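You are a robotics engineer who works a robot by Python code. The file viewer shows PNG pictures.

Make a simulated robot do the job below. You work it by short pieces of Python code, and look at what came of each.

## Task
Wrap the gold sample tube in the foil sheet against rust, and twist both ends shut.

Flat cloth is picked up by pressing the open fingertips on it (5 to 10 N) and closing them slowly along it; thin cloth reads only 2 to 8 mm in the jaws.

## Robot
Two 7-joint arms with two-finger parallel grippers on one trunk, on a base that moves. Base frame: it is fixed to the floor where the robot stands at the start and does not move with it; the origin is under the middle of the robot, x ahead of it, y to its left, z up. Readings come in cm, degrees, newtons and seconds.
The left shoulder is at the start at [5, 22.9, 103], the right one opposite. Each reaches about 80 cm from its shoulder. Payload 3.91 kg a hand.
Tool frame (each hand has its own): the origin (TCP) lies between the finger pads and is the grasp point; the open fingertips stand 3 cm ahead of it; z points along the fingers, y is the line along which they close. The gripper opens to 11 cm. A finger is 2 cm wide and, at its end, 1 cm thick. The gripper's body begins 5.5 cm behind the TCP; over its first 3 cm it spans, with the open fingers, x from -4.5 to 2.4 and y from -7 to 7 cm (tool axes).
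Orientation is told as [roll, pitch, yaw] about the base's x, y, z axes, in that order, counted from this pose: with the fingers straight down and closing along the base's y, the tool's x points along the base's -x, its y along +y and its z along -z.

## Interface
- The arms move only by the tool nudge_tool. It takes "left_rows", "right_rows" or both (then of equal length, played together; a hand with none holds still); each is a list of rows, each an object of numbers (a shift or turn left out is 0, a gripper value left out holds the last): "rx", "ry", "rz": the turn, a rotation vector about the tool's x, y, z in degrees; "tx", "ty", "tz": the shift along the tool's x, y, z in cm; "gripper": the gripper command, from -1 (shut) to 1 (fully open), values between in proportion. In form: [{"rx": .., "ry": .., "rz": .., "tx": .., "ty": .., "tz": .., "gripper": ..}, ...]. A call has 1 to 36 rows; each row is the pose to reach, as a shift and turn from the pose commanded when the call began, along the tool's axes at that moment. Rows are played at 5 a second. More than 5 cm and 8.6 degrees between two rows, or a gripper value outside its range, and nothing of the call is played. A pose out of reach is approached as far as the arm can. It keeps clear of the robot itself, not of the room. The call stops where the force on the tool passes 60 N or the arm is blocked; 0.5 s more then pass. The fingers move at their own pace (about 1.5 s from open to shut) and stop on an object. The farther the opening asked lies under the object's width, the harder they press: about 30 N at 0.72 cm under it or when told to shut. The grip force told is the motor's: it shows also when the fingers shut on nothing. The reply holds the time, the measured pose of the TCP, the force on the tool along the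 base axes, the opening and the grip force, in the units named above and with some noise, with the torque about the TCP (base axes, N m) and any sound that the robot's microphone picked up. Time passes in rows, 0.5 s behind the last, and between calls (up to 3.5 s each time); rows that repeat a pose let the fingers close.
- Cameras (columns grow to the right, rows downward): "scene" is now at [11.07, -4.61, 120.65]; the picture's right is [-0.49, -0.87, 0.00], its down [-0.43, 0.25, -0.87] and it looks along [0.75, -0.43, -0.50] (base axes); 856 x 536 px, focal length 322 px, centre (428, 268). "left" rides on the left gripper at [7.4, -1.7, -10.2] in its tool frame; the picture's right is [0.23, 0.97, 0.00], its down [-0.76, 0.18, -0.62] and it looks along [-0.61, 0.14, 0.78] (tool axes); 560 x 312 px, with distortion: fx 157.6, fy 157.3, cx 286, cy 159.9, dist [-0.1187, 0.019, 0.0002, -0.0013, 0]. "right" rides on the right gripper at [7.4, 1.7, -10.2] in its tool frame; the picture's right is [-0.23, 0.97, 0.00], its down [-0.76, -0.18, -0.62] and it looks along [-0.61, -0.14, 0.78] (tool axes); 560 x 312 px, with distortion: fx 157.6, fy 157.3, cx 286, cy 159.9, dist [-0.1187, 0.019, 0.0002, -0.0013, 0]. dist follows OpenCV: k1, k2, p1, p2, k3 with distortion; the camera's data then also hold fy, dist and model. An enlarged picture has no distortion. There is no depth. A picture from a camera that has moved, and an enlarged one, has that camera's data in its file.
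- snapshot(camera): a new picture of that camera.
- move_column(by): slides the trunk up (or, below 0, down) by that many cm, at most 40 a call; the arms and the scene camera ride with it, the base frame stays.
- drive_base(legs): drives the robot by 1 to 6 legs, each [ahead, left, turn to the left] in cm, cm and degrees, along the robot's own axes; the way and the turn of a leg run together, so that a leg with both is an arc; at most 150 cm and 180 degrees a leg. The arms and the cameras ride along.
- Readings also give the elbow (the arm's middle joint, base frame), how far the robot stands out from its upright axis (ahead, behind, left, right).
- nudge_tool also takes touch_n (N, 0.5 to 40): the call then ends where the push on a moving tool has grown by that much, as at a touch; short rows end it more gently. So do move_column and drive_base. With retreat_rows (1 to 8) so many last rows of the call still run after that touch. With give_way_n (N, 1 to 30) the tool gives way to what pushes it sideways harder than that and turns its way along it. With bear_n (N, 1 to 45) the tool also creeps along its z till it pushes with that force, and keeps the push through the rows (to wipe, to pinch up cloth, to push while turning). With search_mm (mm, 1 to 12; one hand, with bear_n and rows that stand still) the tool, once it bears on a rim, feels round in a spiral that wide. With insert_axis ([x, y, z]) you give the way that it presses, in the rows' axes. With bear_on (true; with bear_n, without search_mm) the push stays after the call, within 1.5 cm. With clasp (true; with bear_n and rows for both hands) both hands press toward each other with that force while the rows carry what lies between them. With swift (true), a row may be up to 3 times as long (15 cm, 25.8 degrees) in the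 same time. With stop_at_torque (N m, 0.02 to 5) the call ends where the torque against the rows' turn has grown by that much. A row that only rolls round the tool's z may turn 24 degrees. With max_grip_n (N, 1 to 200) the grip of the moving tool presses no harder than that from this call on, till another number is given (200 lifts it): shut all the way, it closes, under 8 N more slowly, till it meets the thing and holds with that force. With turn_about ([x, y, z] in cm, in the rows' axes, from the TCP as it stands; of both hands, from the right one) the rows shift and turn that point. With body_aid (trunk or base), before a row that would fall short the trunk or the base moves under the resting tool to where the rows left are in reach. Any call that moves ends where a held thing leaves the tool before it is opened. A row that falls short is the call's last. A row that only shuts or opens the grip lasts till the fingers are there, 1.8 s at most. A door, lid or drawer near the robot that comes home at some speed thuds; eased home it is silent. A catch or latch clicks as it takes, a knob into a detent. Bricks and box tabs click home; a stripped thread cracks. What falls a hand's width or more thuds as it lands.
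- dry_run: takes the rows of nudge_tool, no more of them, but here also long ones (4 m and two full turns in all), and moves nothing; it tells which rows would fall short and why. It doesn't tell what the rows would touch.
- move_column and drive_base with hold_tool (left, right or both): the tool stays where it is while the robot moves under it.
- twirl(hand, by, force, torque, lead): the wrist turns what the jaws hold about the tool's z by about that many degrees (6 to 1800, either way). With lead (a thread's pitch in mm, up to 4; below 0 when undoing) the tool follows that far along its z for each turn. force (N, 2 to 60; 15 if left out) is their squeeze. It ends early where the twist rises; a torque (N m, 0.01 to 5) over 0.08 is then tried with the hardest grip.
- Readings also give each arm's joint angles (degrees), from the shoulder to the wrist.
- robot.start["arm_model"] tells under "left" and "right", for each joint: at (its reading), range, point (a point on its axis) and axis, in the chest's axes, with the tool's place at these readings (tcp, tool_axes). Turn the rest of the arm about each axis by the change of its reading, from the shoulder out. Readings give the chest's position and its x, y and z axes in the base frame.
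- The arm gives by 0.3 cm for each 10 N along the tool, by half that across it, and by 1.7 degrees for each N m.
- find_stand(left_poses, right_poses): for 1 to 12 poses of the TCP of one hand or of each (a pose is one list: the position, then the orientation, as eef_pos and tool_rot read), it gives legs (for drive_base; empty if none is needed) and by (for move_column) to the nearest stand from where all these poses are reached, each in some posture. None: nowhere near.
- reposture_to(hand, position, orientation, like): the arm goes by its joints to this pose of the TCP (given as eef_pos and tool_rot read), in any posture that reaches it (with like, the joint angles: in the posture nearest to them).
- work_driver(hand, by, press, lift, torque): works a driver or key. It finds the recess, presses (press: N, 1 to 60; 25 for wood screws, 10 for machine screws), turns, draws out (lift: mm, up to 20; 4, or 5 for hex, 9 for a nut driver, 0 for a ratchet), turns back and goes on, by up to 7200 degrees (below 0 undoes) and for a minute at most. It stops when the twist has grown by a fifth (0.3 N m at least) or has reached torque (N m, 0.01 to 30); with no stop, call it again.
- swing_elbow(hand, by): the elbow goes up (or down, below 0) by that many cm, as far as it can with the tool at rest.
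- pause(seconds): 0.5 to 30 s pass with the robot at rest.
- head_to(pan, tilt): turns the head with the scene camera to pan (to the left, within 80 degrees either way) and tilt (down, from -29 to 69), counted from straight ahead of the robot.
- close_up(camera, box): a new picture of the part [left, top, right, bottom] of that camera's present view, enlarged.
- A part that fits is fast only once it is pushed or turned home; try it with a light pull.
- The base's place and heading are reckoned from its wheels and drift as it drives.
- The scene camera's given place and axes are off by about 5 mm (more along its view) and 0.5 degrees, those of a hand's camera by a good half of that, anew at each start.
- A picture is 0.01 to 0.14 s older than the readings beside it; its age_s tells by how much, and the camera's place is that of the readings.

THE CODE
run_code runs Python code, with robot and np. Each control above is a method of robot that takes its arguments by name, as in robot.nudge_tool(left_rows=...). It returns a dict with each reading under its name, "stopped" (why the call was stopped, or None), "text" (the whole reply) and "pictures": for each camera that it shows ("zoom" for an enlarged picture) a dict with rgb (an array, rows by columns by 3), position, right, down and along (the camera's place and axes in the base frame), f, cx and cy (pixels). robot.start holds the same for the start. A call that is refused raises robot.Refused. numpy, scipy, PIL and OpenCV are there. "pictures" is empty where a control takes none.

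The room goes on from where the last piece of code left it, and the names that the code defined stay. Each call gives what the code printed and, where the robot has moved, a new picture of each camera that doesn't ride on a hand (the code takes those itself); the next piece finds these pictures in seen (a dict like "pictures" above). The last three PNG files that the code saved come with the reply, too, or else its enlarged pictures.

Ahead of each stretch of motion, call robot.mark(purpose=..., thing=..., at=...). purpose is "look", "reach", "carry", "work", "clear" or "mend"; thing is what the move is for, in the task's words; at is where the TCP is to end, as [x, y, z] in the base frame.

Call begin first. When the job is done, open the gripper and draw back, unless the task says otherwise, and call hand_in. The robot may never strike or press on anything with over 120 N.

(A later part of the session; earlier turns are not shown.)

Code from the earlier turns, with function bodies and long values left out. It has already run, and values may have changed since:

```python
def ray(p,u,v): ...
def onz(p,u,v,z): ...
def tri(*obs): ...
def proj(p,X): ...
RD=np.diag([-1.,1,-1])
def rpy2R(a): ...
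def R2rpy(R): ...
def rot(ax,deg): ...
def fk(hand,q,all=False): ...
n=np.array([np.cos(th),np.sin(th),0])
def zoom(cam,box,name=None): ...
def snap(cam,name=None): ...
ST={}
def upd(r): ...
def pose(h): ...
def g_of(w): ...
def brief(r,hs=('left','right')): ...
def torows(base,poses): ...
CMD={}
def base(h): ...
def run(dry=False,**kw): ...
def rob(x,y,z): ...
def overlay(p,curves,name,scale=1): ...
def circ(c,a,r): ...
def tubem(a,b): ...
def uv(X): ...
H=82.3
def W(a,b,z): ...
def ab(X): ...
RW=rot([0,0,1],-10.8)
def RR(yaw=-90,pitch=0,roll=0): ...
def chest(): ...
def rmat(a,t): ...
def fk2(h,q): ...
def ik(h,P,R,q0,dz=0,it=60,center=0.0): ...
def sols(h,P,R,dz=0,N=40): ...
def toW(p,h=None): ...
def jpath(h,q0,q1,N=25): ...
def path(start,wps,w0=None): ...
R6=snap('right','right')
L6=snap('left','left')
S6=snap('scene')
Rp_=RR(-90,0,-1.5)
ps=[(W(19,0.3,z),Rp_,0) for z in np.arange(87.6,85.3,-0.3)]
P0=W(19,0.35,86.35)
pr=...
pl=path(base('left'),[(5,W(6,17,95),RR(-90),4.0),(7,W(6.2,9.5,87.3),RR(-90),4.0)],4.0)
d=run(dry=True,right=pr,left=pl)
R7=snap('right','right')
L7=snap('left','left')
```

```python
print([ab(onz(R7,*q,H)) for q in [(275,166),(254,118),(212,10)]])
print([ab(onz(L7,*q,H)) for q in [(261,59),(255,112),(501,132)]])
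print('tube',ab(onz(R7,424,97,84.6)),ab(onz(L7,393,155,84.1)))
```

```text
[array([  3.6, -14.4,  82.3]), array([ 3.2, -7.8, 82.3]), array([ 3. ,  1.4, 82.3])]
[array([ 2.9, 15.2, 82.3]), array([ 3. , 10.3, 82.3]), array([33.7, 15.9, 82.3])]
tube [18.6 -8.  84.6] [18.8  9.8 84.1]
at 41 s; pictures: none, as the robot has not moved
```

```python
R9=RR(-90)
zs=[86.6,86.1,85.8,85.55,85.3,85.1,84.9]
r=run(right=[(W(6.4,-9.5,z),R9,4.0) for z in zs],left=[(W(6.4,9.5,z),R9,4.0) for z in zs],touch_n=3)
pL,pR=ab(pose('left')[0]),ab(pose('right')[0]);print(pL,pR)
robot.mark(purpose='work',thing='near edge of the foil sheet',at=list(W(8.4,-9.5,85.3)))
ws=[4.0,4.0,4.0]+list(np.linspace(3.6,0,10))+[0,0]
r=run(right=[(W(6.4+(4-w)/2,-9.5,pR[2]),R9,w) for w in ws],left=[(W(6.4+(4-w)/2,9.5,pL[2]),R9,w) for w in ws],bear_n=7,max_grip_n=25)
print(ab(pose('left')[0]),ab(pose('right')[0]))
R7=snap('right','right');L7=snap('left','left');zoom('scene',[270,200,540,370],'z');
```

```text
t 43.2 stopped stopped in row 7 (right hand): the force on the tool changed by as much as was asked; the commanded pose now lies on the row's line, as far along as the tool got
left [81.7, 74.33, 85.46] [-0.2, 0.0, -100.8] F [0.2, 0.2, -0.5] T [-0.02, -0.04, 0.0] w 3.97 gf 0.1 q [102.7, 40.7, -100.7, 121.7, 97.1, -83.0, -10.6] el [79.99, 103.83, 107.89]
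right [78.29, 55.53, 85.11] [0.3, 0.0, -100.4] F [-0.3, 1.2, 1.7] T [-0.01, 0.01, 0.03] w 4.0 gf 0.1 q [104.9, 27.8, -103.2, 116.3, -81.0, 78.8, -4.0] el [68.87, 27.89, 109.66]
  > left joints allow a turn about the tool's z of: [160.0, -180.0]
  > right joints allow a turn about the tool's z of: [200.0, -170.0]
  > stopped in row 7 (right hand): the force on the tool changed by as much as was asked; the commanded pose now lies on the row's line, as far along as the tool got
[ 6.3  9.5 85.5] [ 6.5 -9.6 85.1]
t 46.5 stopped None
left [83.81, 73.84, 85.09] [0.1, -0.2, -100.8] F [-2.1, -1.0, 7.9] T [0.0, 0.06, 0.02] w 0.15 gf 29.6 q [101.5, 39.7, -100.7, 117.3, 96.4, -82.9, -13.8] el [80.43, 103.41, 107.39]
right [80.12, 55.26, 85.07] [0.0, 0.3, -101.3] F [-0.4, 1.8, 6.1] T [0.03, 0.02, 0.0] w 0.17 gf 29.7 q [104.0, 27.4, -103.0, 112.2, -80.6, 79.2, -6.8] el [69.08, 27.87, 109.25]
  > left joints allow a turn about the tool's z of: [150.0, -200.0]
  > right joints allow a turn about the tool's z of: [200.0, -160.0]
[ 8.5  9.4 85.1] [ 8.3 -9.5 85.1]
at 47 s; pictures: scene, right.png, left.png, z.png
```

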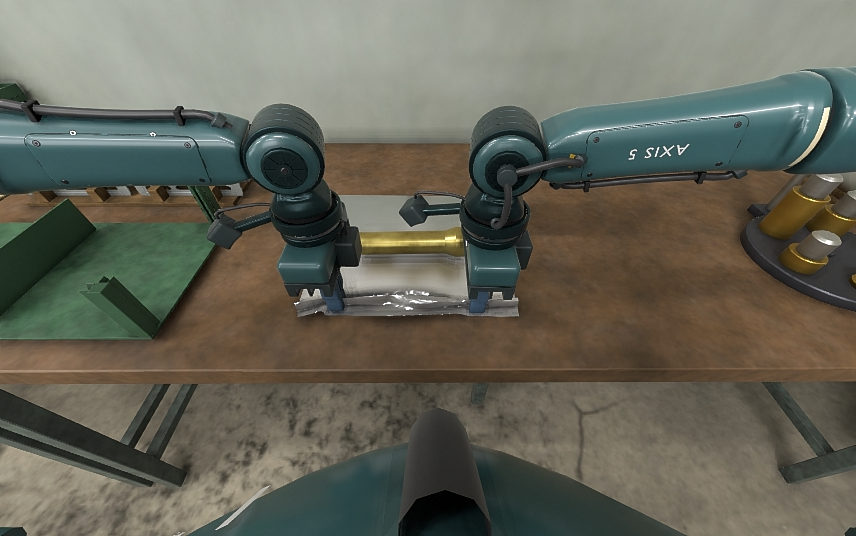

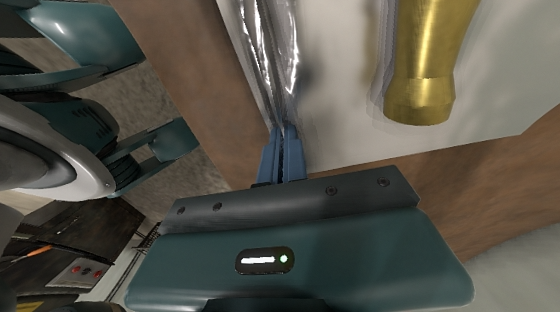

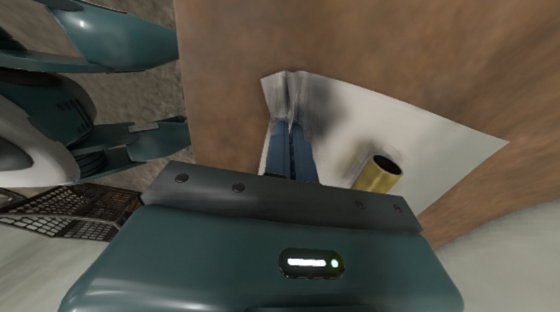

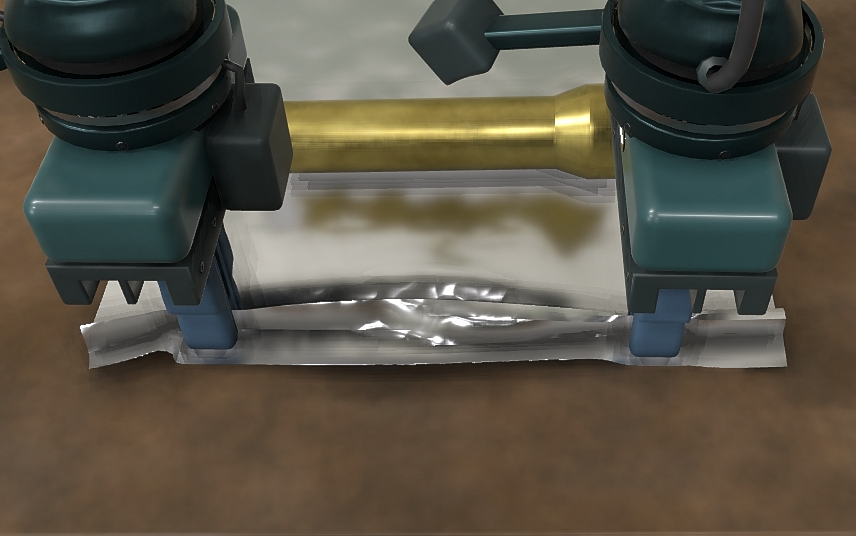

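```python
H=82.15
print('tube',ab(onz(R7,418,112,84.45)),ab(onz(L7,387,164,84.0)))
def invol(phi,r,L=10.6,ac=19.0):
    f=np.radians(phi);rem=L-r*f
    return ac-r*np.sin(f)-rem*np.cos(f), H+r-r*np.cos(f)+rem*np.sin(f)
for ph in (0,30,60,90,120,150,180,200): print(ph,np.array(invol(ph,2.3)),np.array(invol(ph,1.9)))
robot.mark(purpose='work',thing='foil sheet, folded over the tube',at=list(W(25,-9.5,86.2)))
def fp(ph,b,r,sl=0.25):
    a,z=invol(ph,r,10.6-sl*min(1,ph/30));return (W(a,b,z+3.0),R9,0)
phs=[4,11,20,30,41,53,66,80,95,110]
r=run(right=[fp(p,-9.5,2.2) for p in phs],left=[fp(p,9.45,2.0) for p in phs])
R7=snap('right','right');L7=snap('left','left');zoom('scene',[290,170,530,320],'z');
```

```text
tube [18.9 -8.2 84.5] [18.7  9.7 84. ]
0 [ 8.4 82.2] [ 8.4 82.2]
30 [ 9.7 87.2] [ 9.7 87.2]
60 [12.9 90.4] [13.  90.6]
90 [16.7 91.4] [17.1 91.7]
120 [19.9 90.6] [20.7 90.7]
150 [21.8 88.7] [22.9 88.5]
180 [22.4 86.8] [23.6 86. ]
200 [22.2 85.7] [23.4 84.5]
t 49.0 stopped None
left [94.54, 71.78, 93.34] [0.1, 0.3, -101.0] F [0.5, 0.5, 0.3] T [0.0, 0.01, 0.01] w 0.15 gf 29.6 q [105.6, 30.0, -95.1, 87.7, 103.2, -93.6, -32.8] el [81.45, 98.89, 110.32]
right [90.55, 53.47, 93.56] [0.0, -0.3, -100.7] F [0.1, -0.5, -0.1] T [-0.04, -0.01, 0.0] w 0.17 gf 30.1 q [107.5, 20.2, -97.2, 83.4, -73.7, 91.2, -27.7] el [70.49, 31.46, 111.56]
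  > left joints allow a turn about the tool's z of: [140.0, -210.0]
  > right joints allow a turn about the tool's z of: [220.0, -140.0]
at 49 s; pictures: scene, right.png, left.png, z.png
```

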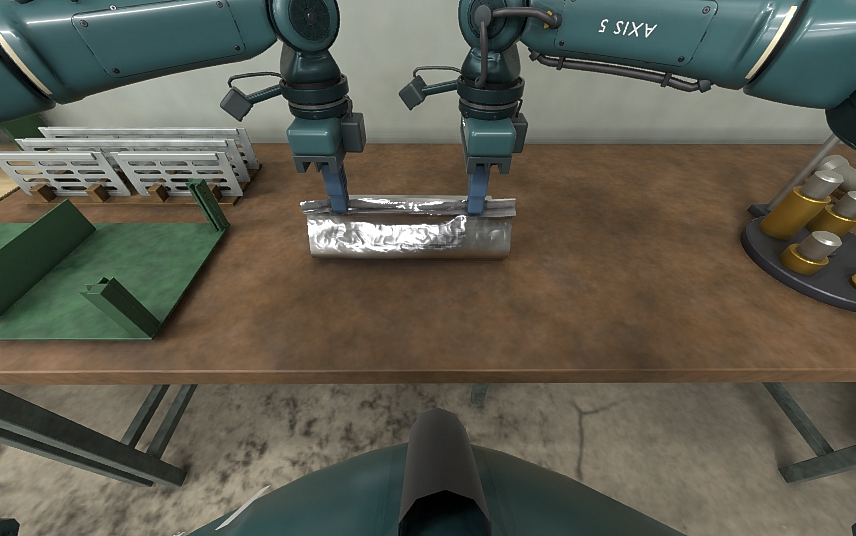

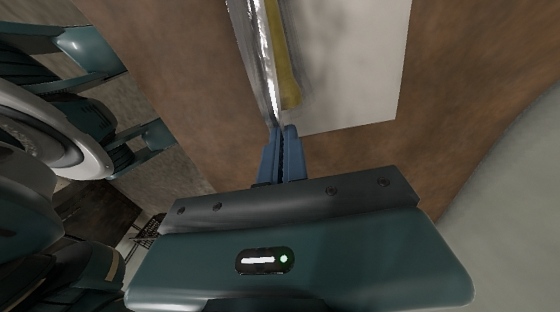

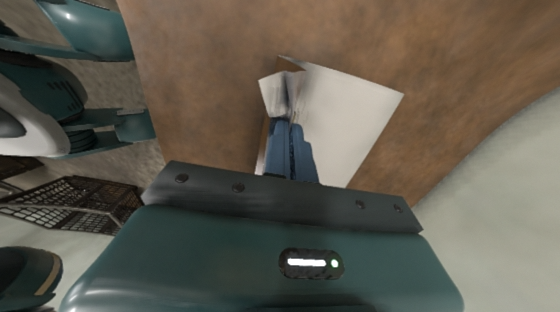

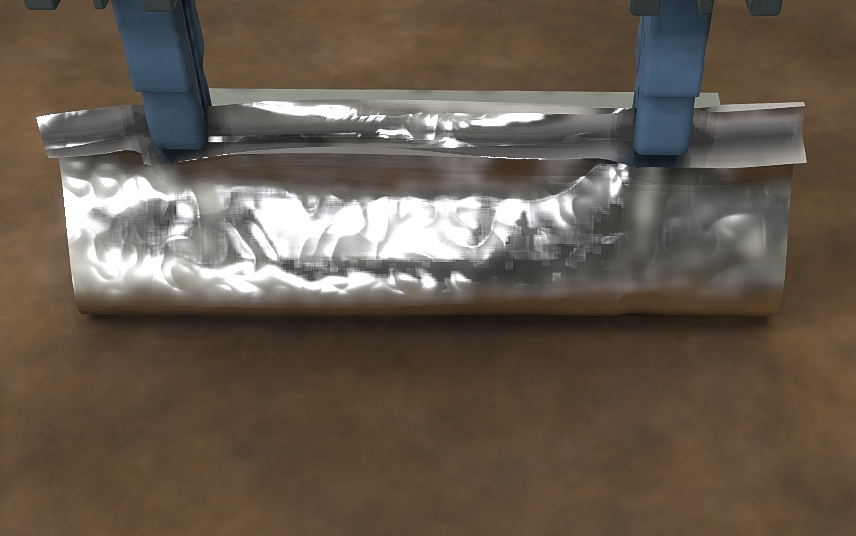

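```python
phs=[125,140,155,170]
pr=[fp(p,-9.5,2.2) for p in phs]+[(W(a,-9.5,z+3),R9,0) for a,z in [(22.8,86.6),(23.3,85.9),(23.8,85.2),(24.2,84.5),(24.5,83.8),(24.6,83.2),(24.6,82.9)]]
pl=[fp(p,9.45,2.0) for p in phs]+[(W(a,9.45,z+3),R9,0) for a,z in [(23.3,86.2),(23.6,85.6),(23.9,85.0),(24.2,84.3),(24.4,83.7),(24.4,83.2),(24.4,82.9)]]
r=run(right=pr,left=pl,touch_n=6)
print(ab(pose('left')[0]),ab(pose('right')[0]))
R7=snap('right','right');L7=snap('left','left');zoom('scene',[290,170,530,320],'z');
```

```text
t 53.7 stopped None
left [99.47, 70.91, 85.48] [0.1, 0.2, -100.9] F [-0.3, -1.6, -0.1] T [-0.02, 0.01, 0.0] w 0.15 gf 30.2 q [97.2, 25.1, -98.6, 75.7, 97.5, -86.4, -40.3] el [82.79, 95.74, 106.46]
right [96.04, 52.2, 85.51] [0.1, -0.1, -100.7] F [0.6, 1.8, 1.0] T [0.03, -0.01, -0.02] w 0.17 gf 30.2 q [98.2, 15.1, -100.8, 69.7, -79.6, 84.9, -36.6] el [72.77, 33.61, 106.59]
  > left joints allow a turn about the tool's z of: [130.0, -210.0]
  > right joints allow a turn about the tool's z of: [210.0, -130.0]
[24.4  9.5 85.5] [24.6 -9.5 85.5]
at 54 s; pictures: scene, right.png, left.png, z.png
```

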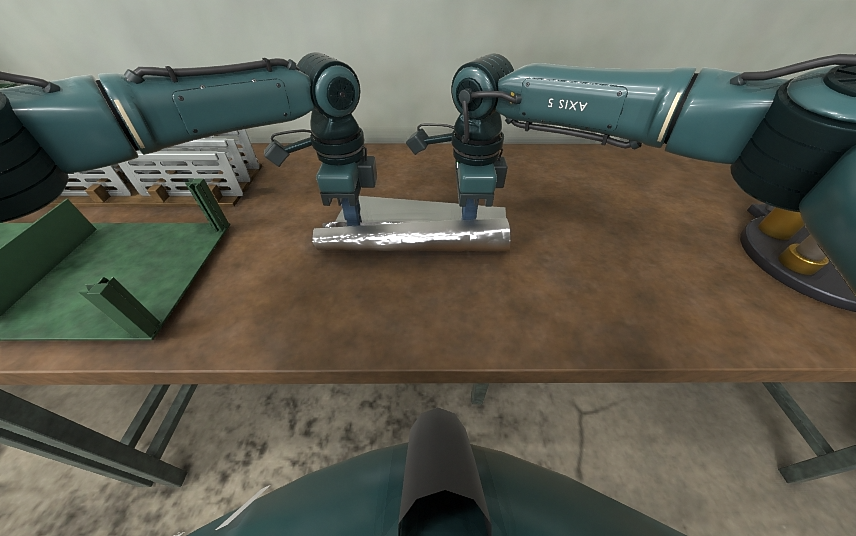

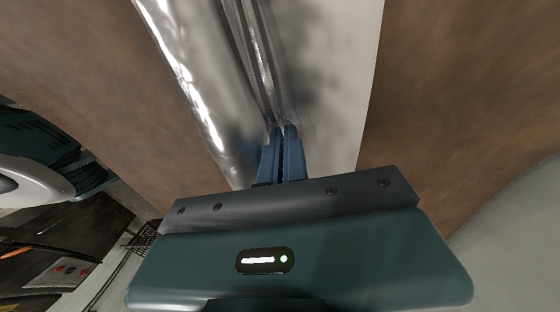

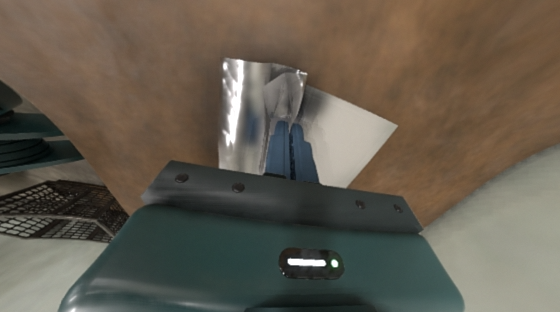

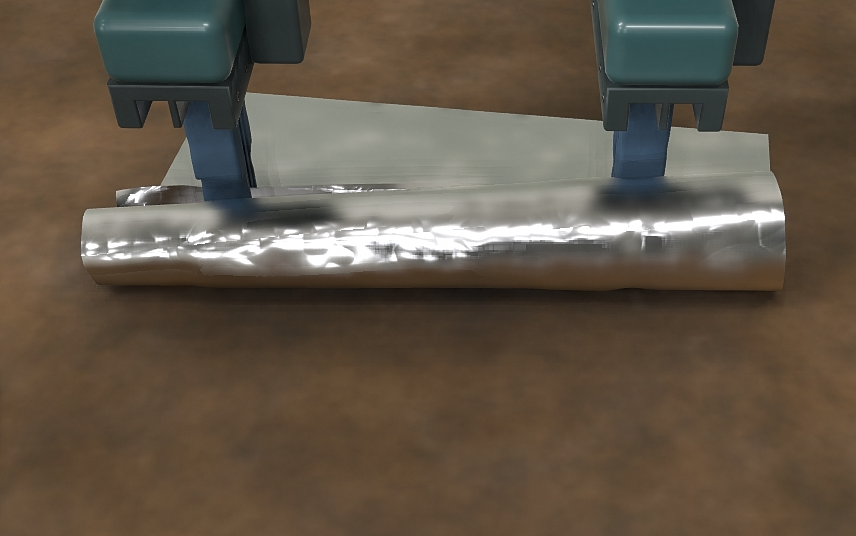

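```python
Z9=zoom('scene',[290,170,530,320])
a=ab(onz(Z9,247,93,H));b=ab(onz(Z9,768,134,H));print('tail corners',a,b,np.degrees(np.arctan2(a[0]-b[0],a[1]-b[1])))
print('L cam',ab(onz(L7,398,126,H)),ab(onz(L7,308,86,H)),ab(onz(L7,347,187,H)))
print('R cam',ab(onz(R7,384,2,H)),ab(onz(R7,357,168,H)))
print('roll near side L',[ab(onz(L7,*q,84)) for q in [(223,62),(219,165)]],'R',[ab(onz(R7,*q,84.3)) for q in [(132,2),(232,190)]])
print('scene ends',ab(onz(Z9,84,248,83.9)),ab(onz(Z9,783,232,84.7)))
zoom('left',[200,40,400,190],'z');zoom('right',[120,0,400,200],'z2');
```

```text
tail corners [35.6 10.6 82.2] [ 31.8 -17.7  82.2] 7.619821902910654
L cam [35.2 13.  82.2] [25.2 14.2 82.2] [34.   3.6 82.2]
R cam [33.3 -0.7 82.2] [ 31.7 -15.6  82.2]
roll near side L [array([18.8, 14.9, 84. ]), array([18.4,  5.5, 84. ])] R [array([18.3,  2.5, 84.3]), array([ 17.3, -13.7,  84.3])]
scene ends [20.5 15.4 83.9] [ 20.7 -16.1  84.7]
at 54 s; pictures: z.png, z2.png
```

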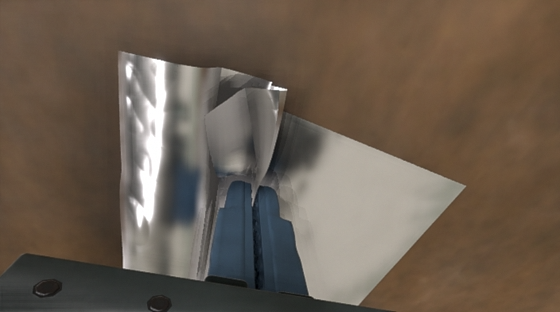

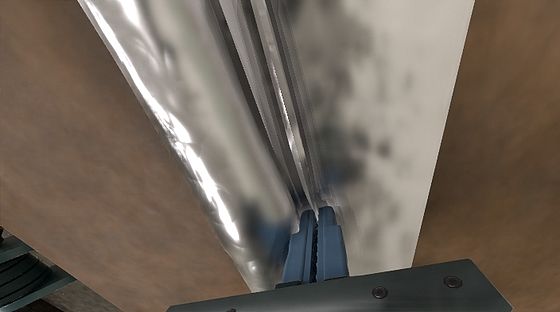

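```python
robot.mark(purpose='work',thing='foil sheet, drawn straight over the tube',at=list(W(28.4,9.1,85.8)))
CMD.clear()
pL,pR=ab(pose('left')[0]),ab(pose('right')[0]);Ld=np.linalg.norm((pL-pR)[:2])-0.05;a0=np.arctan2(pL[0]-pR[0],pL[1]-pR[1])
angs=[1,2.5,4.5,6.5,8.5,10.3,11.5,12]
pl=[(W(pR[0]+Ld*np.sin(a0+np.radians(t)),pR[1]+Ld*np.cos(a0+np.radians(t)),85.5+min(t,4)*.06),RR(-90-t),0) for t in angs]
pr=[(W(pR[0],pR[1],85.5+min(t,4)*.06),RR(-90-t),0) for t in angs]
r=run(right=pr,left=pl)
def look3():
    global Rn,Ln,Zn
    Rn=snap('right','right');Ln=snap('left','left');Zn=zoom('scene',[290,160,530,310],'z')
look3()
```

```text
t 55.8 stopped None
left [103.2, 69.73, 85.89] [-0.1, 0.0, -112.9] F [0.3, -0.9, -0.1] T [0.0, 0.04, 0.03] w 0.15 gf 29.7 q [95.6, 18.3, -97.1, 60.9, 97.2, -88.1, -60.0] el [83.49, 92.37, 105.52]
right [95.95, 52.31, 85.66] [0.0, -0.2, -112.4] F [-0.3, 0.8, -0.5] T [0.02, 0.03, 0.01] w 0.17 gf 29.7 q [99.4, 14.8, -102.5, 69.6, -77.9, 84.0, -25.1] el [72.77, 33.81, 107.74]
  > left joints allow a turn about the tool's z of: [110.0, -230.0]
  > right joints allow a turn about the tool's z of: [200.0, -140.0]
at 56 s; pictures: scene, right.png, left.png, z.png
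```

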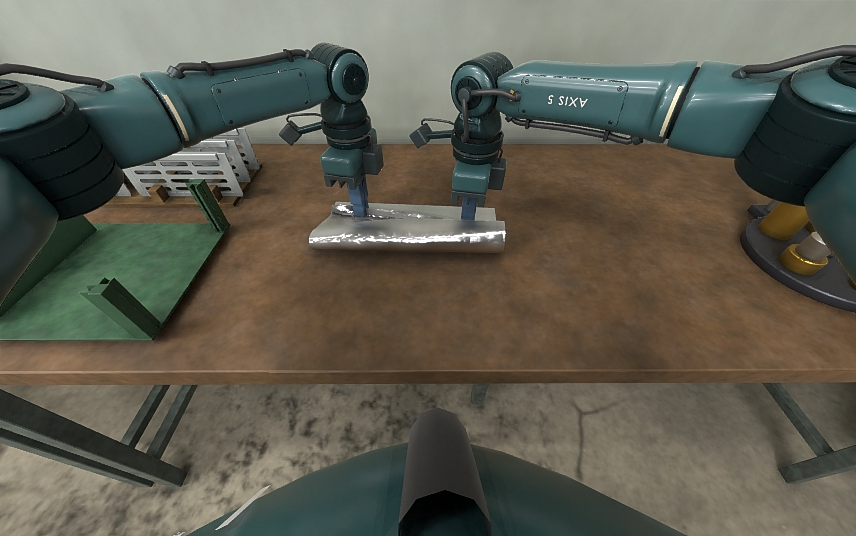

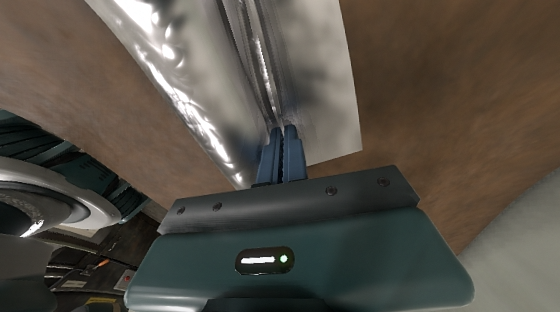

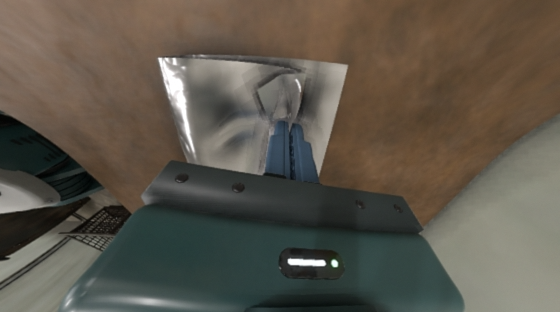

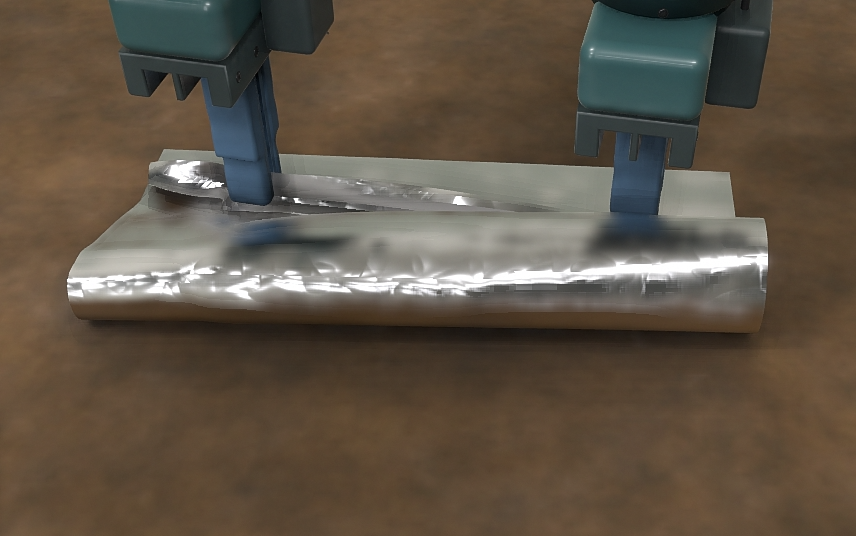

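```python
a=ab(onz(Zn,164,150,H));b=ab(onz(Zn,730,172,H));print('tail corners',a,b,np.degrees(np.arctan2(a[0]-b[0],a[1]-b[1])))
print('L cam',ab(onz(Ln,348,65,H)),'R cam',ab(onz(Rn,361,150,H)),ab(onz(Rn,339,1,H)))
print('roll near side L',[ab(onz(Ln,*q,84)) for q in [(158,58),(185,162)]],'R',[ab(onz(Rn,*q,84.3)) for q in [(88,2),(160,100),(237,189)]])
print('scene near/bottom',[ab(onz(Zn,*q,83)) for q in [(80,319),(400,325),(760,333)]],'top',[ab(onz(Zn,*q,85.8)) for q in [(300,218),(500,212),(760,218)]])
def follow(h,poses,q=None,center=.3):
    q=np.array(ST[h+'_joint angles'] if q is None else q,float)
    for P,R in poses:
        q,e,m,el=ik(h,P,R,q,center=center,it=40);print(ab(P),q,'err',round(e,1),'margin',round(m),el)
    return q
def gp(a,b,z,pitch,d=0.6,lat=0.0,back=0.0):
    "TCP pose for a tube centre (a,b,z), fingertips d past it; lat: shift toward the far finger"
    R=RR(-90,pitch);return W(a,b,z)+R[:,2]*(d-3.0-back)+R[:,1]*lat,R
print(RR(-90)[:,1]@n)
follow('left',[gp(21,1.5,84.3,0),gp(16,1.5,84.3,25),gp(12,1.5,84.6,48),gp(12,1.5,84.3,0),gp(12,1.5,84.3,-40)])
follow('right',[(W(20,-15,93),RR(-90,0,30)),(W(15,-22,96),RR(-90,0,60)),(W(12,-25,98),RR(-90,0,90)),(W(12,-14,100),RR(-90,0,90))]);
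```

```text
tail corners [33.7 14.8 82.2] [ 31.7 -15.7  82.2] 3.6388032049777657
L cam [33.3 15.3 82.2] R cam [ 31.  -14.6  82.2] [31.9 -1.5 82.2]
roll near side L [array([19.2, 16. , 84. ]), array([17.9,  6.5, 84. ])] R [array([18.3,  4.6, 84.3]), array([17.3, -1.3, 84.3]), array([ 17. , -12.4,  84.3])]
scene near/bottom [array([19.2, 15.5, 83. ]), array([18.8,  1. , 83. ]), array([ 18.4, -15. ,  83. ])] top [array([23. ,  5.7, 85.8]), array([23.4, -3.4, 85.8]), array([ 23. , -15.3,  85.8])]
0.9999999999999999
[21.   1.5 86.7] [100.   16.7 -99.9  78.8 100.8 -85.1 -29.3] err 0.0 margin 30 [ 34.9  29.9 107.9]
[17.   1.5 86.5] [  98.9   11.5 -104.3   65.8  122.9  -97.8  -37.7] err 0.0 margin 17 [ 35.5  27.2 107.2]
[13.8  1.5 86.2] [  93.3    6.5 -106.4   53.7  137.3 -112.7  -40.7] err 0.0 margin 2 [ 36.   24.5 104.2]
[12.   1.5 86.7] [ 105.1   23.  -102.9  102.2  102.3  -80.6  -13.5] err 0.0 margin 34 [ 33.4  33.2 110.2]
[10.5  1.5 86.1] [ 107.4   21.6 -110.3  129.4   55.3  -82.9   23.8] err 0.0 margin 15 [ 33.4  32.6 111.1]
[ 20. -15.  93.] [ 97.1  42.5 -88.5  91.  -64.6  73.7 -42.9] err 0.0 margin 41 [ 29.  -42.4 106. ]
[ 15. -22.  96.] [ 82.2  65.7 -75.5 100.7 -40.1  65.2 -64. ] err 0.0 margin 43 [ 19.5 -50.4 101.5]
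[ 12. -25.  98.] [ 62.7  74.4 -66.6 102.1  -6.9  63.5 -91.7] err 0.0 margin 42 [ 14.4 -52.3  99. ]
[ 12. -14. 100.] [ 66.9  63.  -67.4 111.  -14.4  44.6 -82.4] err 0.0 margin 33 [ 19.8 -49.7  97.5]
at 56 s; pictures: none, as the robot has not moved
```

```python
robot.mark(purpose='clear',thing='foil sheet',at=list(W(28,9,91)))
PL,RL=base('left');PR,RRt=base('right')
oL=PL+RL[:,1]*0.3;oR=PR+RRt[:,1]*0.6
r=run(left=[(PL+RL[:,1]*.15,RL,0.7),(oL,RL,1.4),(oL+[0,0,.3],RL,1.4),(oL+[0,0,1.5],RL,1.4),(oL+[0,0,3.5],RL,1.4)],
      right=[(PR+RRt[:,1]*.3,RRt,0.7),(oR,RRt,1.4),(oR+[0,0,.3],RRt,1.4),(oR+[0,0,1.5],RRt,1.4),(oR+[0,0,3.5],RRt,1.4)])
robot.mark(purpose='reach',thing='gold sample tube in the foil',at=list(gp(21,1.5,84.3,0)[0]))
pr=path(base('right'),[(3,W(24,-11,93.5),RR(-98,0,15),2.5),(11,W(12,-25,98),RR(-90,0,88),8.0)],1.4)
pl=path(base('left'),[(4,W(27,8.5,93.5),RR(-99),3),(10,W(21,1.5,92),RR(-92),7.4)],1.4)
d=run(dry=True,right=pr,left=pl)
if 'every row' in d['text']: r=run(right=pr,left=pl)
look3()
```

```text
t 57.2 stopped None
left [103.38, 69.41, 89.36] [-0.1, 0.0, -112.9] F [-0.5, 0.7, -0.3] T [-0.01, 0.0, 0.02] w 1.37 gf 0.0 q [99.5, 17.3, -97.1, 58.9, 99.9, -91.1, -61.0] el [83.45, 92.08, 107.57]
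right [96.67, 52.16, 89.19] [0.0, -0.2, -112.4] F [0.0, -0.7, 0.5] T [0.01, 0.02, 0.0] w 1.34 gf 0.1 q [102.1, 13.7, -100.8, 66.2, -76.1, 87.9, -27.2] el [72.73, 34.36, 108.96]
  > left joints allow a turn about the tool's z of: [110.0, -240.0]
  > right joints allow a turn about the tool's z of: [210.0, -140.0]
every row is in reach
t 60.4 stopped None
left [94.61, 63.55, 92.04] [0.1, 0.1, -103.0] F [-0.1, 0.4, -0.3] T [-0.01, -0.01, 0.0] w 7.39 gf 0.1 q [104.3, 16.1, -96.0, 76.6, 103.8, -91.4, -32.4] el [82.48, 91.21, 110.06]
right [80.83, 39.31, 97.94] [3.1, 87.9, -97.4] F [-0.3, 0.3, -0.3] T [0.0, 0.01, -0.06] w 7.99 gf 0.0 q [63.9, 74.5, -66.2, 102.1, -9.3, 63.9, -89.0] el [47.76, 14.74, 98.96]
  > left joints allow a turn about the tool's z of: [140.0, -210.0]
  > right joints allow a turn about the tool's z of: [270.0, -90.0]
at 60 s; pictures: scene, right.png, left.png, z.png
```

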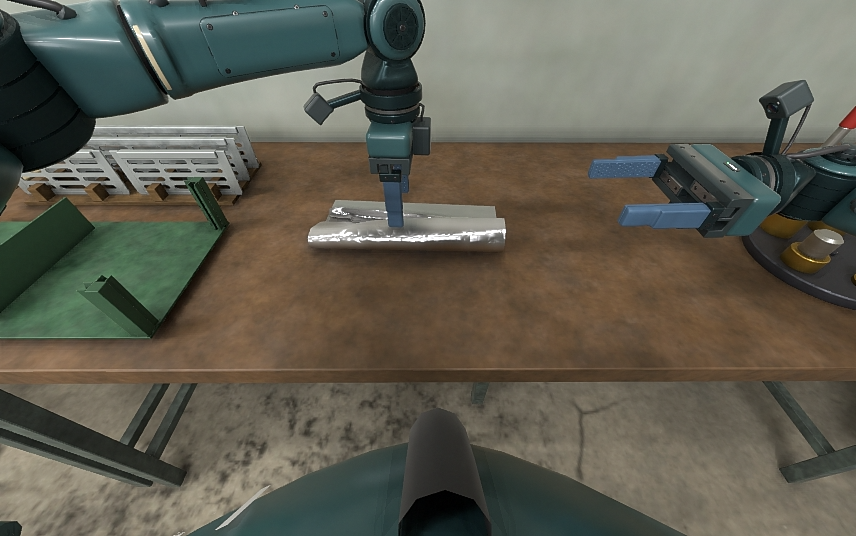

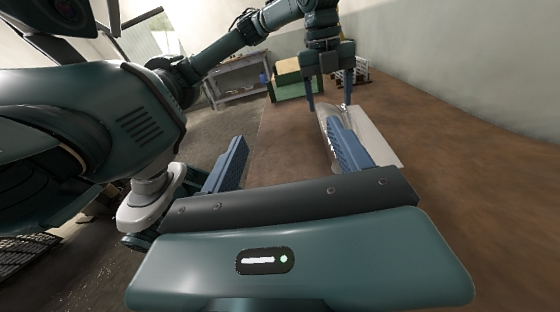

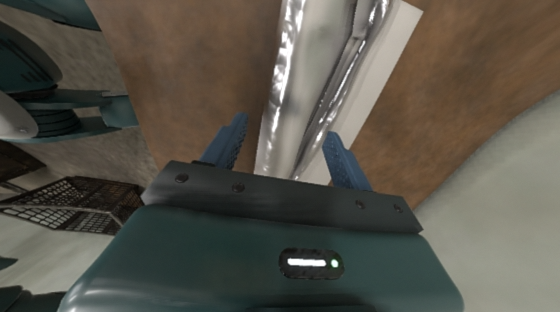

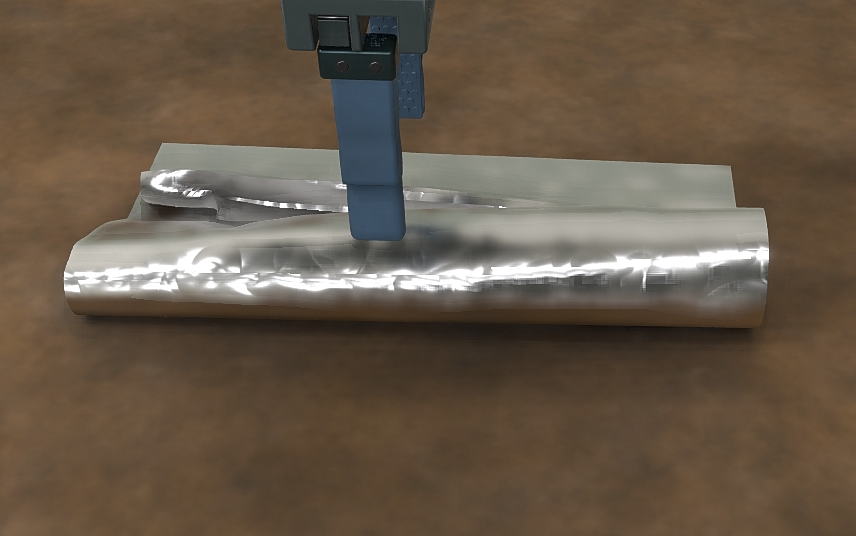

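```python
Zl=zoom('left',[210,20,410,190])
curves=[[W(a_,b_,z_) for b_ in (-6,1.5,9)] for a_,z_ in [(17.3,84),(24.7,83.2)]]+[[W(21,1.5,86)]]
overlay(Zl,curves,'z',2)
zoom('right',[270,70,420,190],'z2');
```

```text
at 60 s; pictures: z.png, z2.png
```

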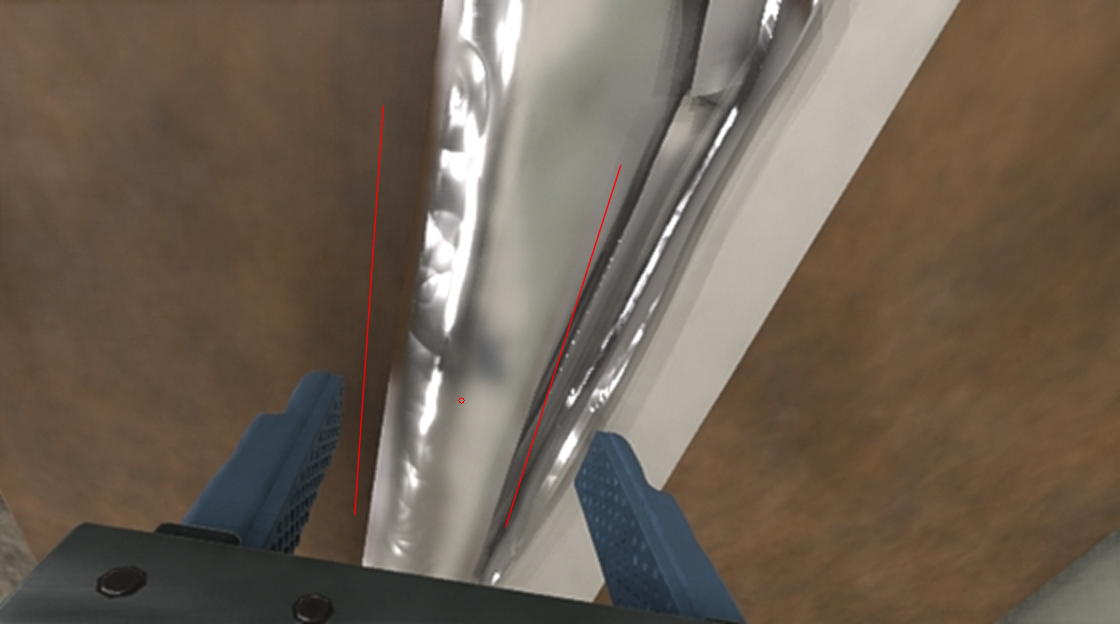

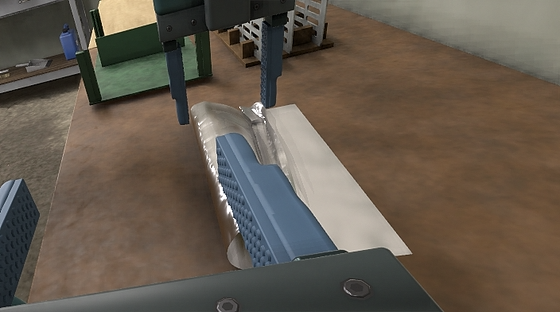

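```python
PSI=-3.0
def RP(pitch,psi=None): return RW@rot([0,0,1],PSI if psi is None else psi)@rot([0,1,0],pitch)@rot([0,0,1],-90)@RD
def gp(a,b,z,pitch,d=0.6,lat=0.0,back=0.0):
    R=RP(pitch);return W(a,b,z)+R[:,2]*(d-3.0-back)+R[:,1]*lat,R
zt=83.3+3
pl=path(base('left'),[(3,W(22.9,1.3,90),RP(0),11),(4,W(22.9,1.2,zt),RP(0),11)],7.4)
r=run(left=pl)
robot.mark(purpose='work',thing='foil sheet, pressed round the tube',at=list(W(20.8,1.2,zt)))
ws=[10,9,8,7,6.2,5.5,4.9,4.4]
pl=[(W(22.9-(11-w)*0.32,1.2,zt),RP(0),w) for w in ws]+[(W(20.8,1.2,zt),RP(0),0)]*2
r=run(left=pl,max_grip_n=22)
look3()
```

```text
t 62.2 stopped None
left [96.32, 63.06, 86.35] [-0.1, 0.1, -103.6] F [-0.2, 0.2, -0.3] T [0.0, 0.0, 0.0] w 10.96 gf 0.0 q [98.5, 14.1, -98.7, 72.5, 99.9, -86.3, -35.4] el [83.22, 90.1, 107.09]
  > left joints allow a turn about the tool's z of: [130.0, -210.0]
t 65.3 stopped None
left [94.51, 63.3, 86.39] [-0.2, 0.1, -103.6] F [0.2, 0.0, 0.1] T [0.02, -0.01, -0.02] w 3.69 gf 18.1 q [98.8, 16.2, -98.3, 78.6, 99.6, -86.2, -31.4] el [83.56, 91.39, 106.83]
  > left joints allow a turn about the tool's z of: [140.0, -210.0]
at 65 s; pictures: scene, right.png, left.png, z.png
```

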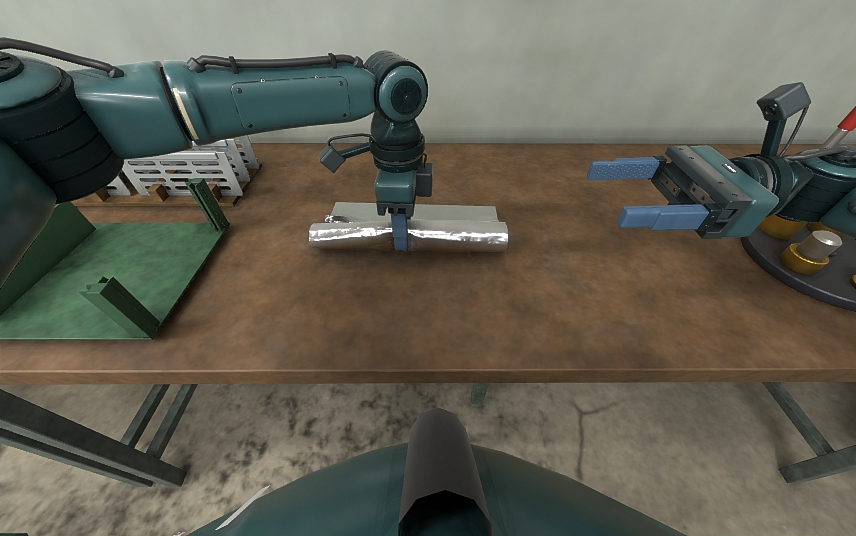

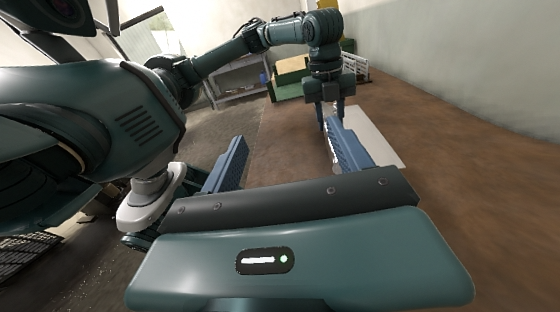

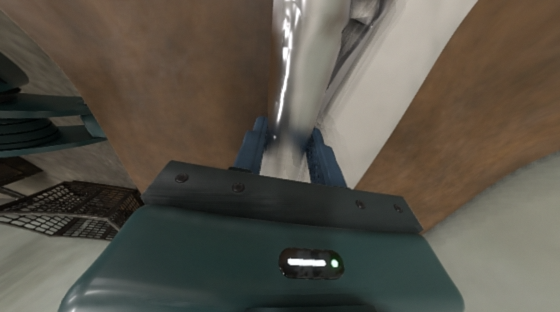

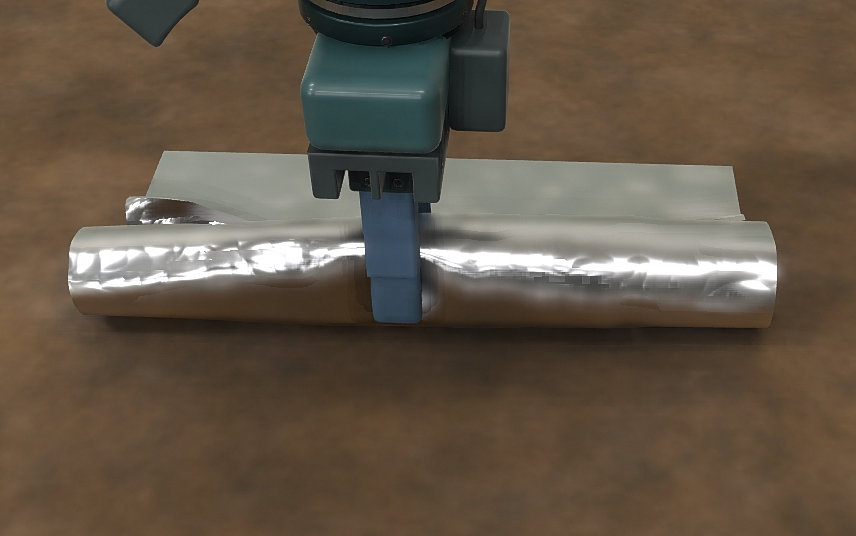

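```python
def zc(th,d,r=1.87,clr=0.1):
    t=np.radians(abs(th));return max(84.25,H+clr+(r+0.85)*np.sin(t)+(d-0.15)*np.cos(t)+0.15)
def ease(N,s0=.5,s1=.4):
    t=np.arange(1,N+1)/N;return (-2*t**3+3*t**2)+s0*(t**3-2*t**2+t)+s1*(t**3-t**2)
BG=1.4
robot.mark(purpose='work',thing='gold sample tube, rolled in the foil',at=list(gp(12.5,BG,84.9,45,.85)[0]))
pl=[(*gp(20.85-8.35*s,1.2+(BG-1.2)*s,zc(45*s,.85)+.05,45*s,.85),0) for s in ease(10)]
d=run(dry=True,left=pl)
if 'every row' in d['text']: r=run(left=pl)
def look3():
    global Rn,Ln,Zn
    Rn=zoom('right',[210,80,390,215],'right');Ln=snap('left','left');Zn=zoom('scene',[280,185,540,348],'z')
look3()
```

```text
every row is in reach
t 67.6 stopped None
left [87.83, 64.87, 86.33] [-45.0, 0.0, -103.6] F [1.1, 0.2, -0.6] T [-0.01, -0.03, 0.01] w 3.69 gf 17.9 q [91.5, 6.4, -99.9, 54.4, 129.8, -114.4, -40.2] el [83.13, 85.94, 103.31]
  > left joints allow a turn about the tool's z of: [130.0, -230.0]
at 68 s; pictures: scene, right.png, left.png, z.png
```

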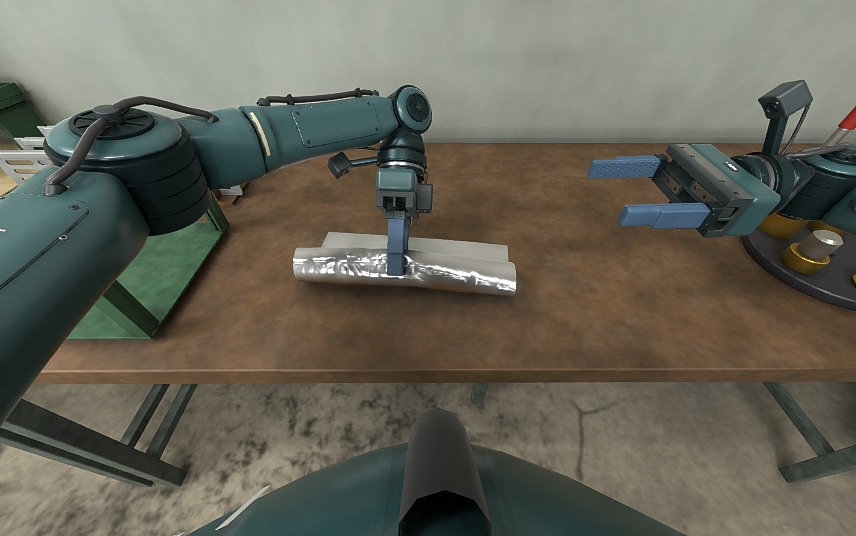

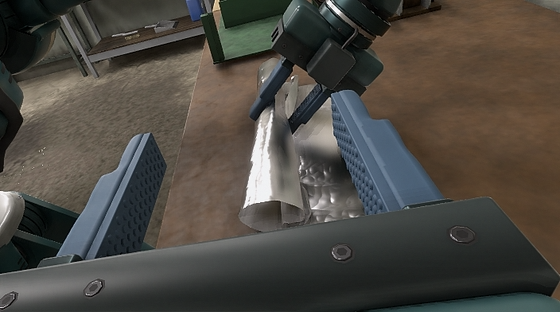

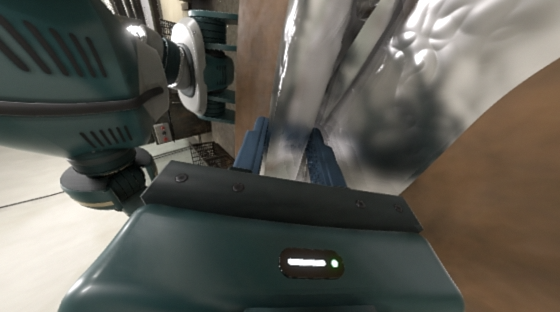

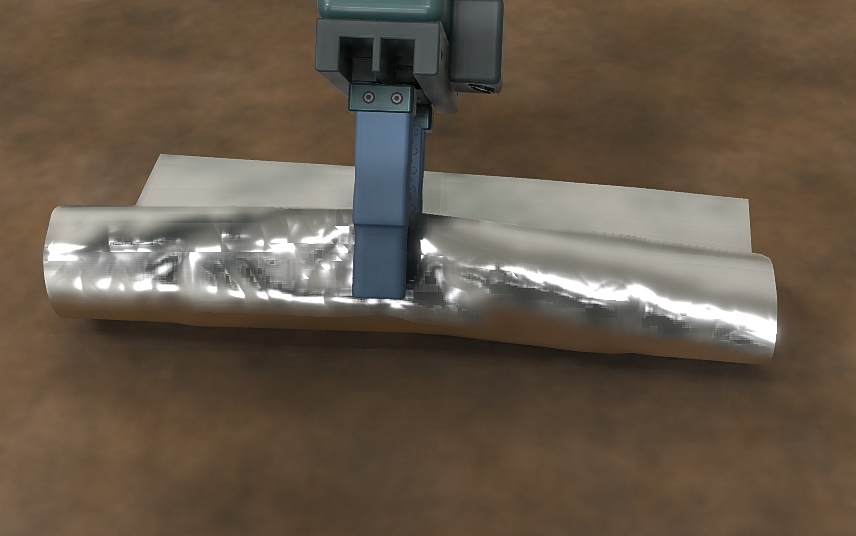

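```python
def unswing(a,b,z0,p0,d0,w0,p1=-22,zr=84.3,da=-0.4,wo=6.8):
    L=[]
    for w in (w0+.6,w0+1.2,w0+1.7): L.append((*gp(a,b,z0,p0,d0,-(w-w0)/2),w))
    L.append((*gp(a,b,z0,p0-1,d0-.9,-1.0),w0+2.0))
    L.append((*gp(a+da*.3,b,z0-(z0-zr)*.2,p0-4,d0-1.9,-.95),w0+2.3))
    L.append((*gp(a+da*.6,b,z0-(z0-zr)*.5,p0-10,-1.7,-.6),wo-.3))
    N=int(np.ceil((p0-10-p1)/8.3))
    for i in range(1,N+1):
        p=p0-10+(p1-p0+10)*i/N;L.append((*gp(a+da,b,zr,p,-2.1,-.3*np.clip(p/25,-1,1)),wo))
    return L
robot.mark(purpose='reach',thing='gold sample tube in the foil, next rolling stroke',at=list(gp(12,BG,84.25,-35,.45)[0]))
pl=unswing(12.5,BG,zc(45,.85)+.05,45,.85,3.7)
d=run(dry=True,left=pl)
if 'every row' in d['text']: r=run(left=pl)
look3()
```

```text
every row is in reach
t 70.7 stopped None
left [84.24, 65.61, 89.29] [22.2, -0.2, -103.9] F [-1.0, 0.0, -0.7] T [0.01, 0.0, 0.03] w 6.85 gf 0.1 q [112.2, 25.4, -103.7, 120.2, 83.1, -76.8, 2.7] el [81.24, 96.72, 113.09]
  > left joints allow a turn about the tool's z of: [170.0, -170.0]
at 71 s; pictures: scene, right.png, left.png, z.png
```

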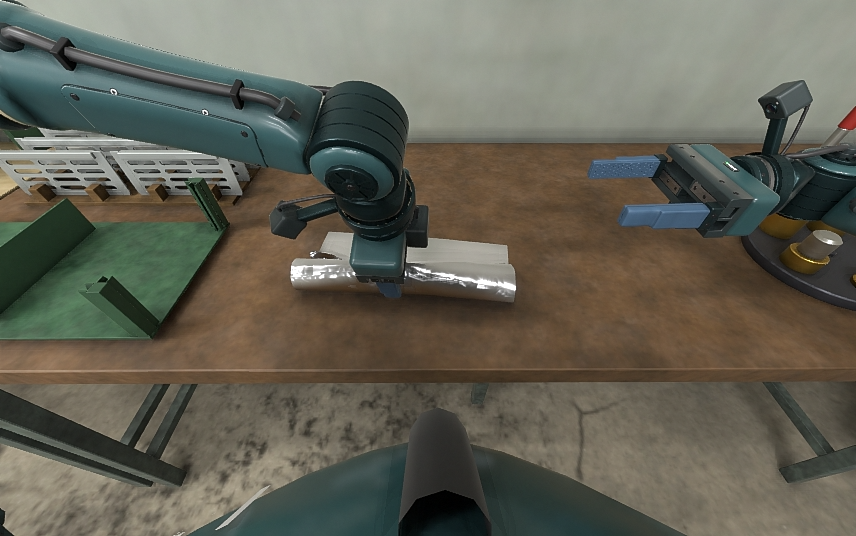

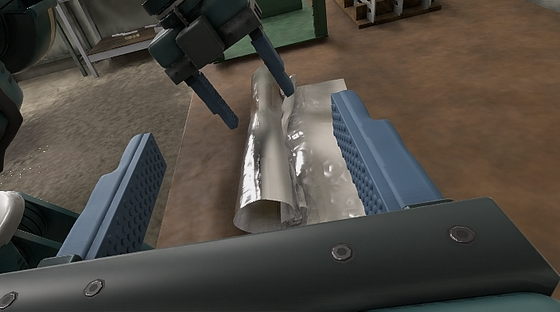

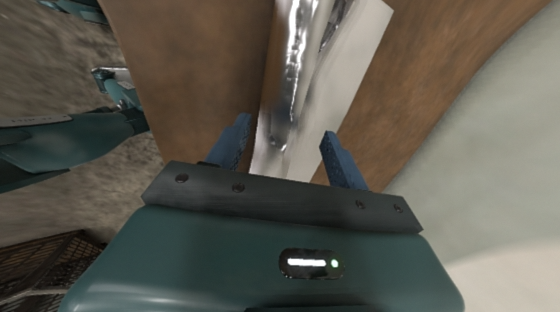

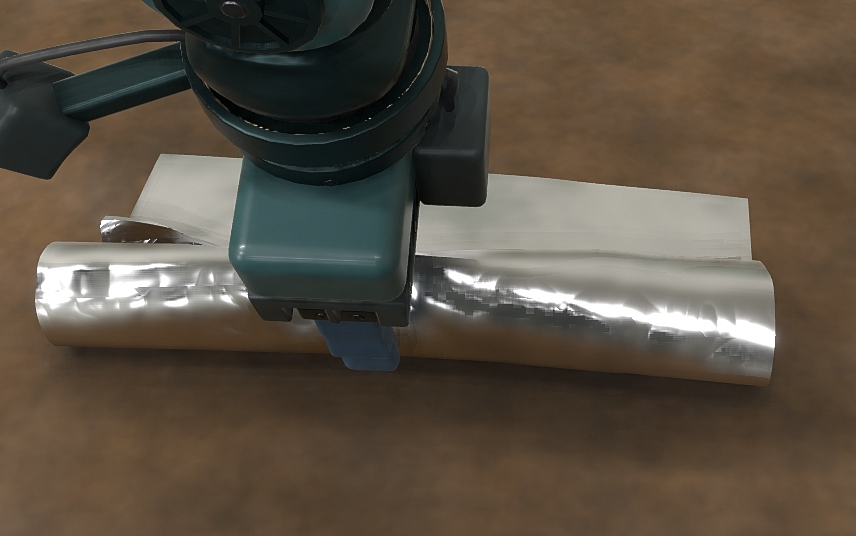

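```python
def rollmodel(a,b0,psi,r=1.95,z=84.2,bs=(-15,-7,1.4,9,15)):
    ax_=RW@rot([0,0,1],psi)@np.array([0,1.,0]);return [circ(W(a,b0,z)+ax_*(b-b0),ax_,r) for b in bs]
print('tail',ab(onz(Zn,160,154,H)),ab(onz(Zn,748,198,H)),ab(onz(Ln,394,10,H)))
Zl=zoom('left',[210,10,400,190])
overlay(Zl,rollmodel(11.3,1.4,-3),'z',2);overlay(Rn,rollmodel(11.3,1.4,-3),'z2',2);overlay(Zn,rollmodel(11.3,1.4,-3),'z3')
```

```text
tail [24.3 14.2 82.2] [ 20.9 -16.2  82.2] [23.9 14.8 82.2]
at 71 s; pictures: z.png, z2.png, z3.png
```

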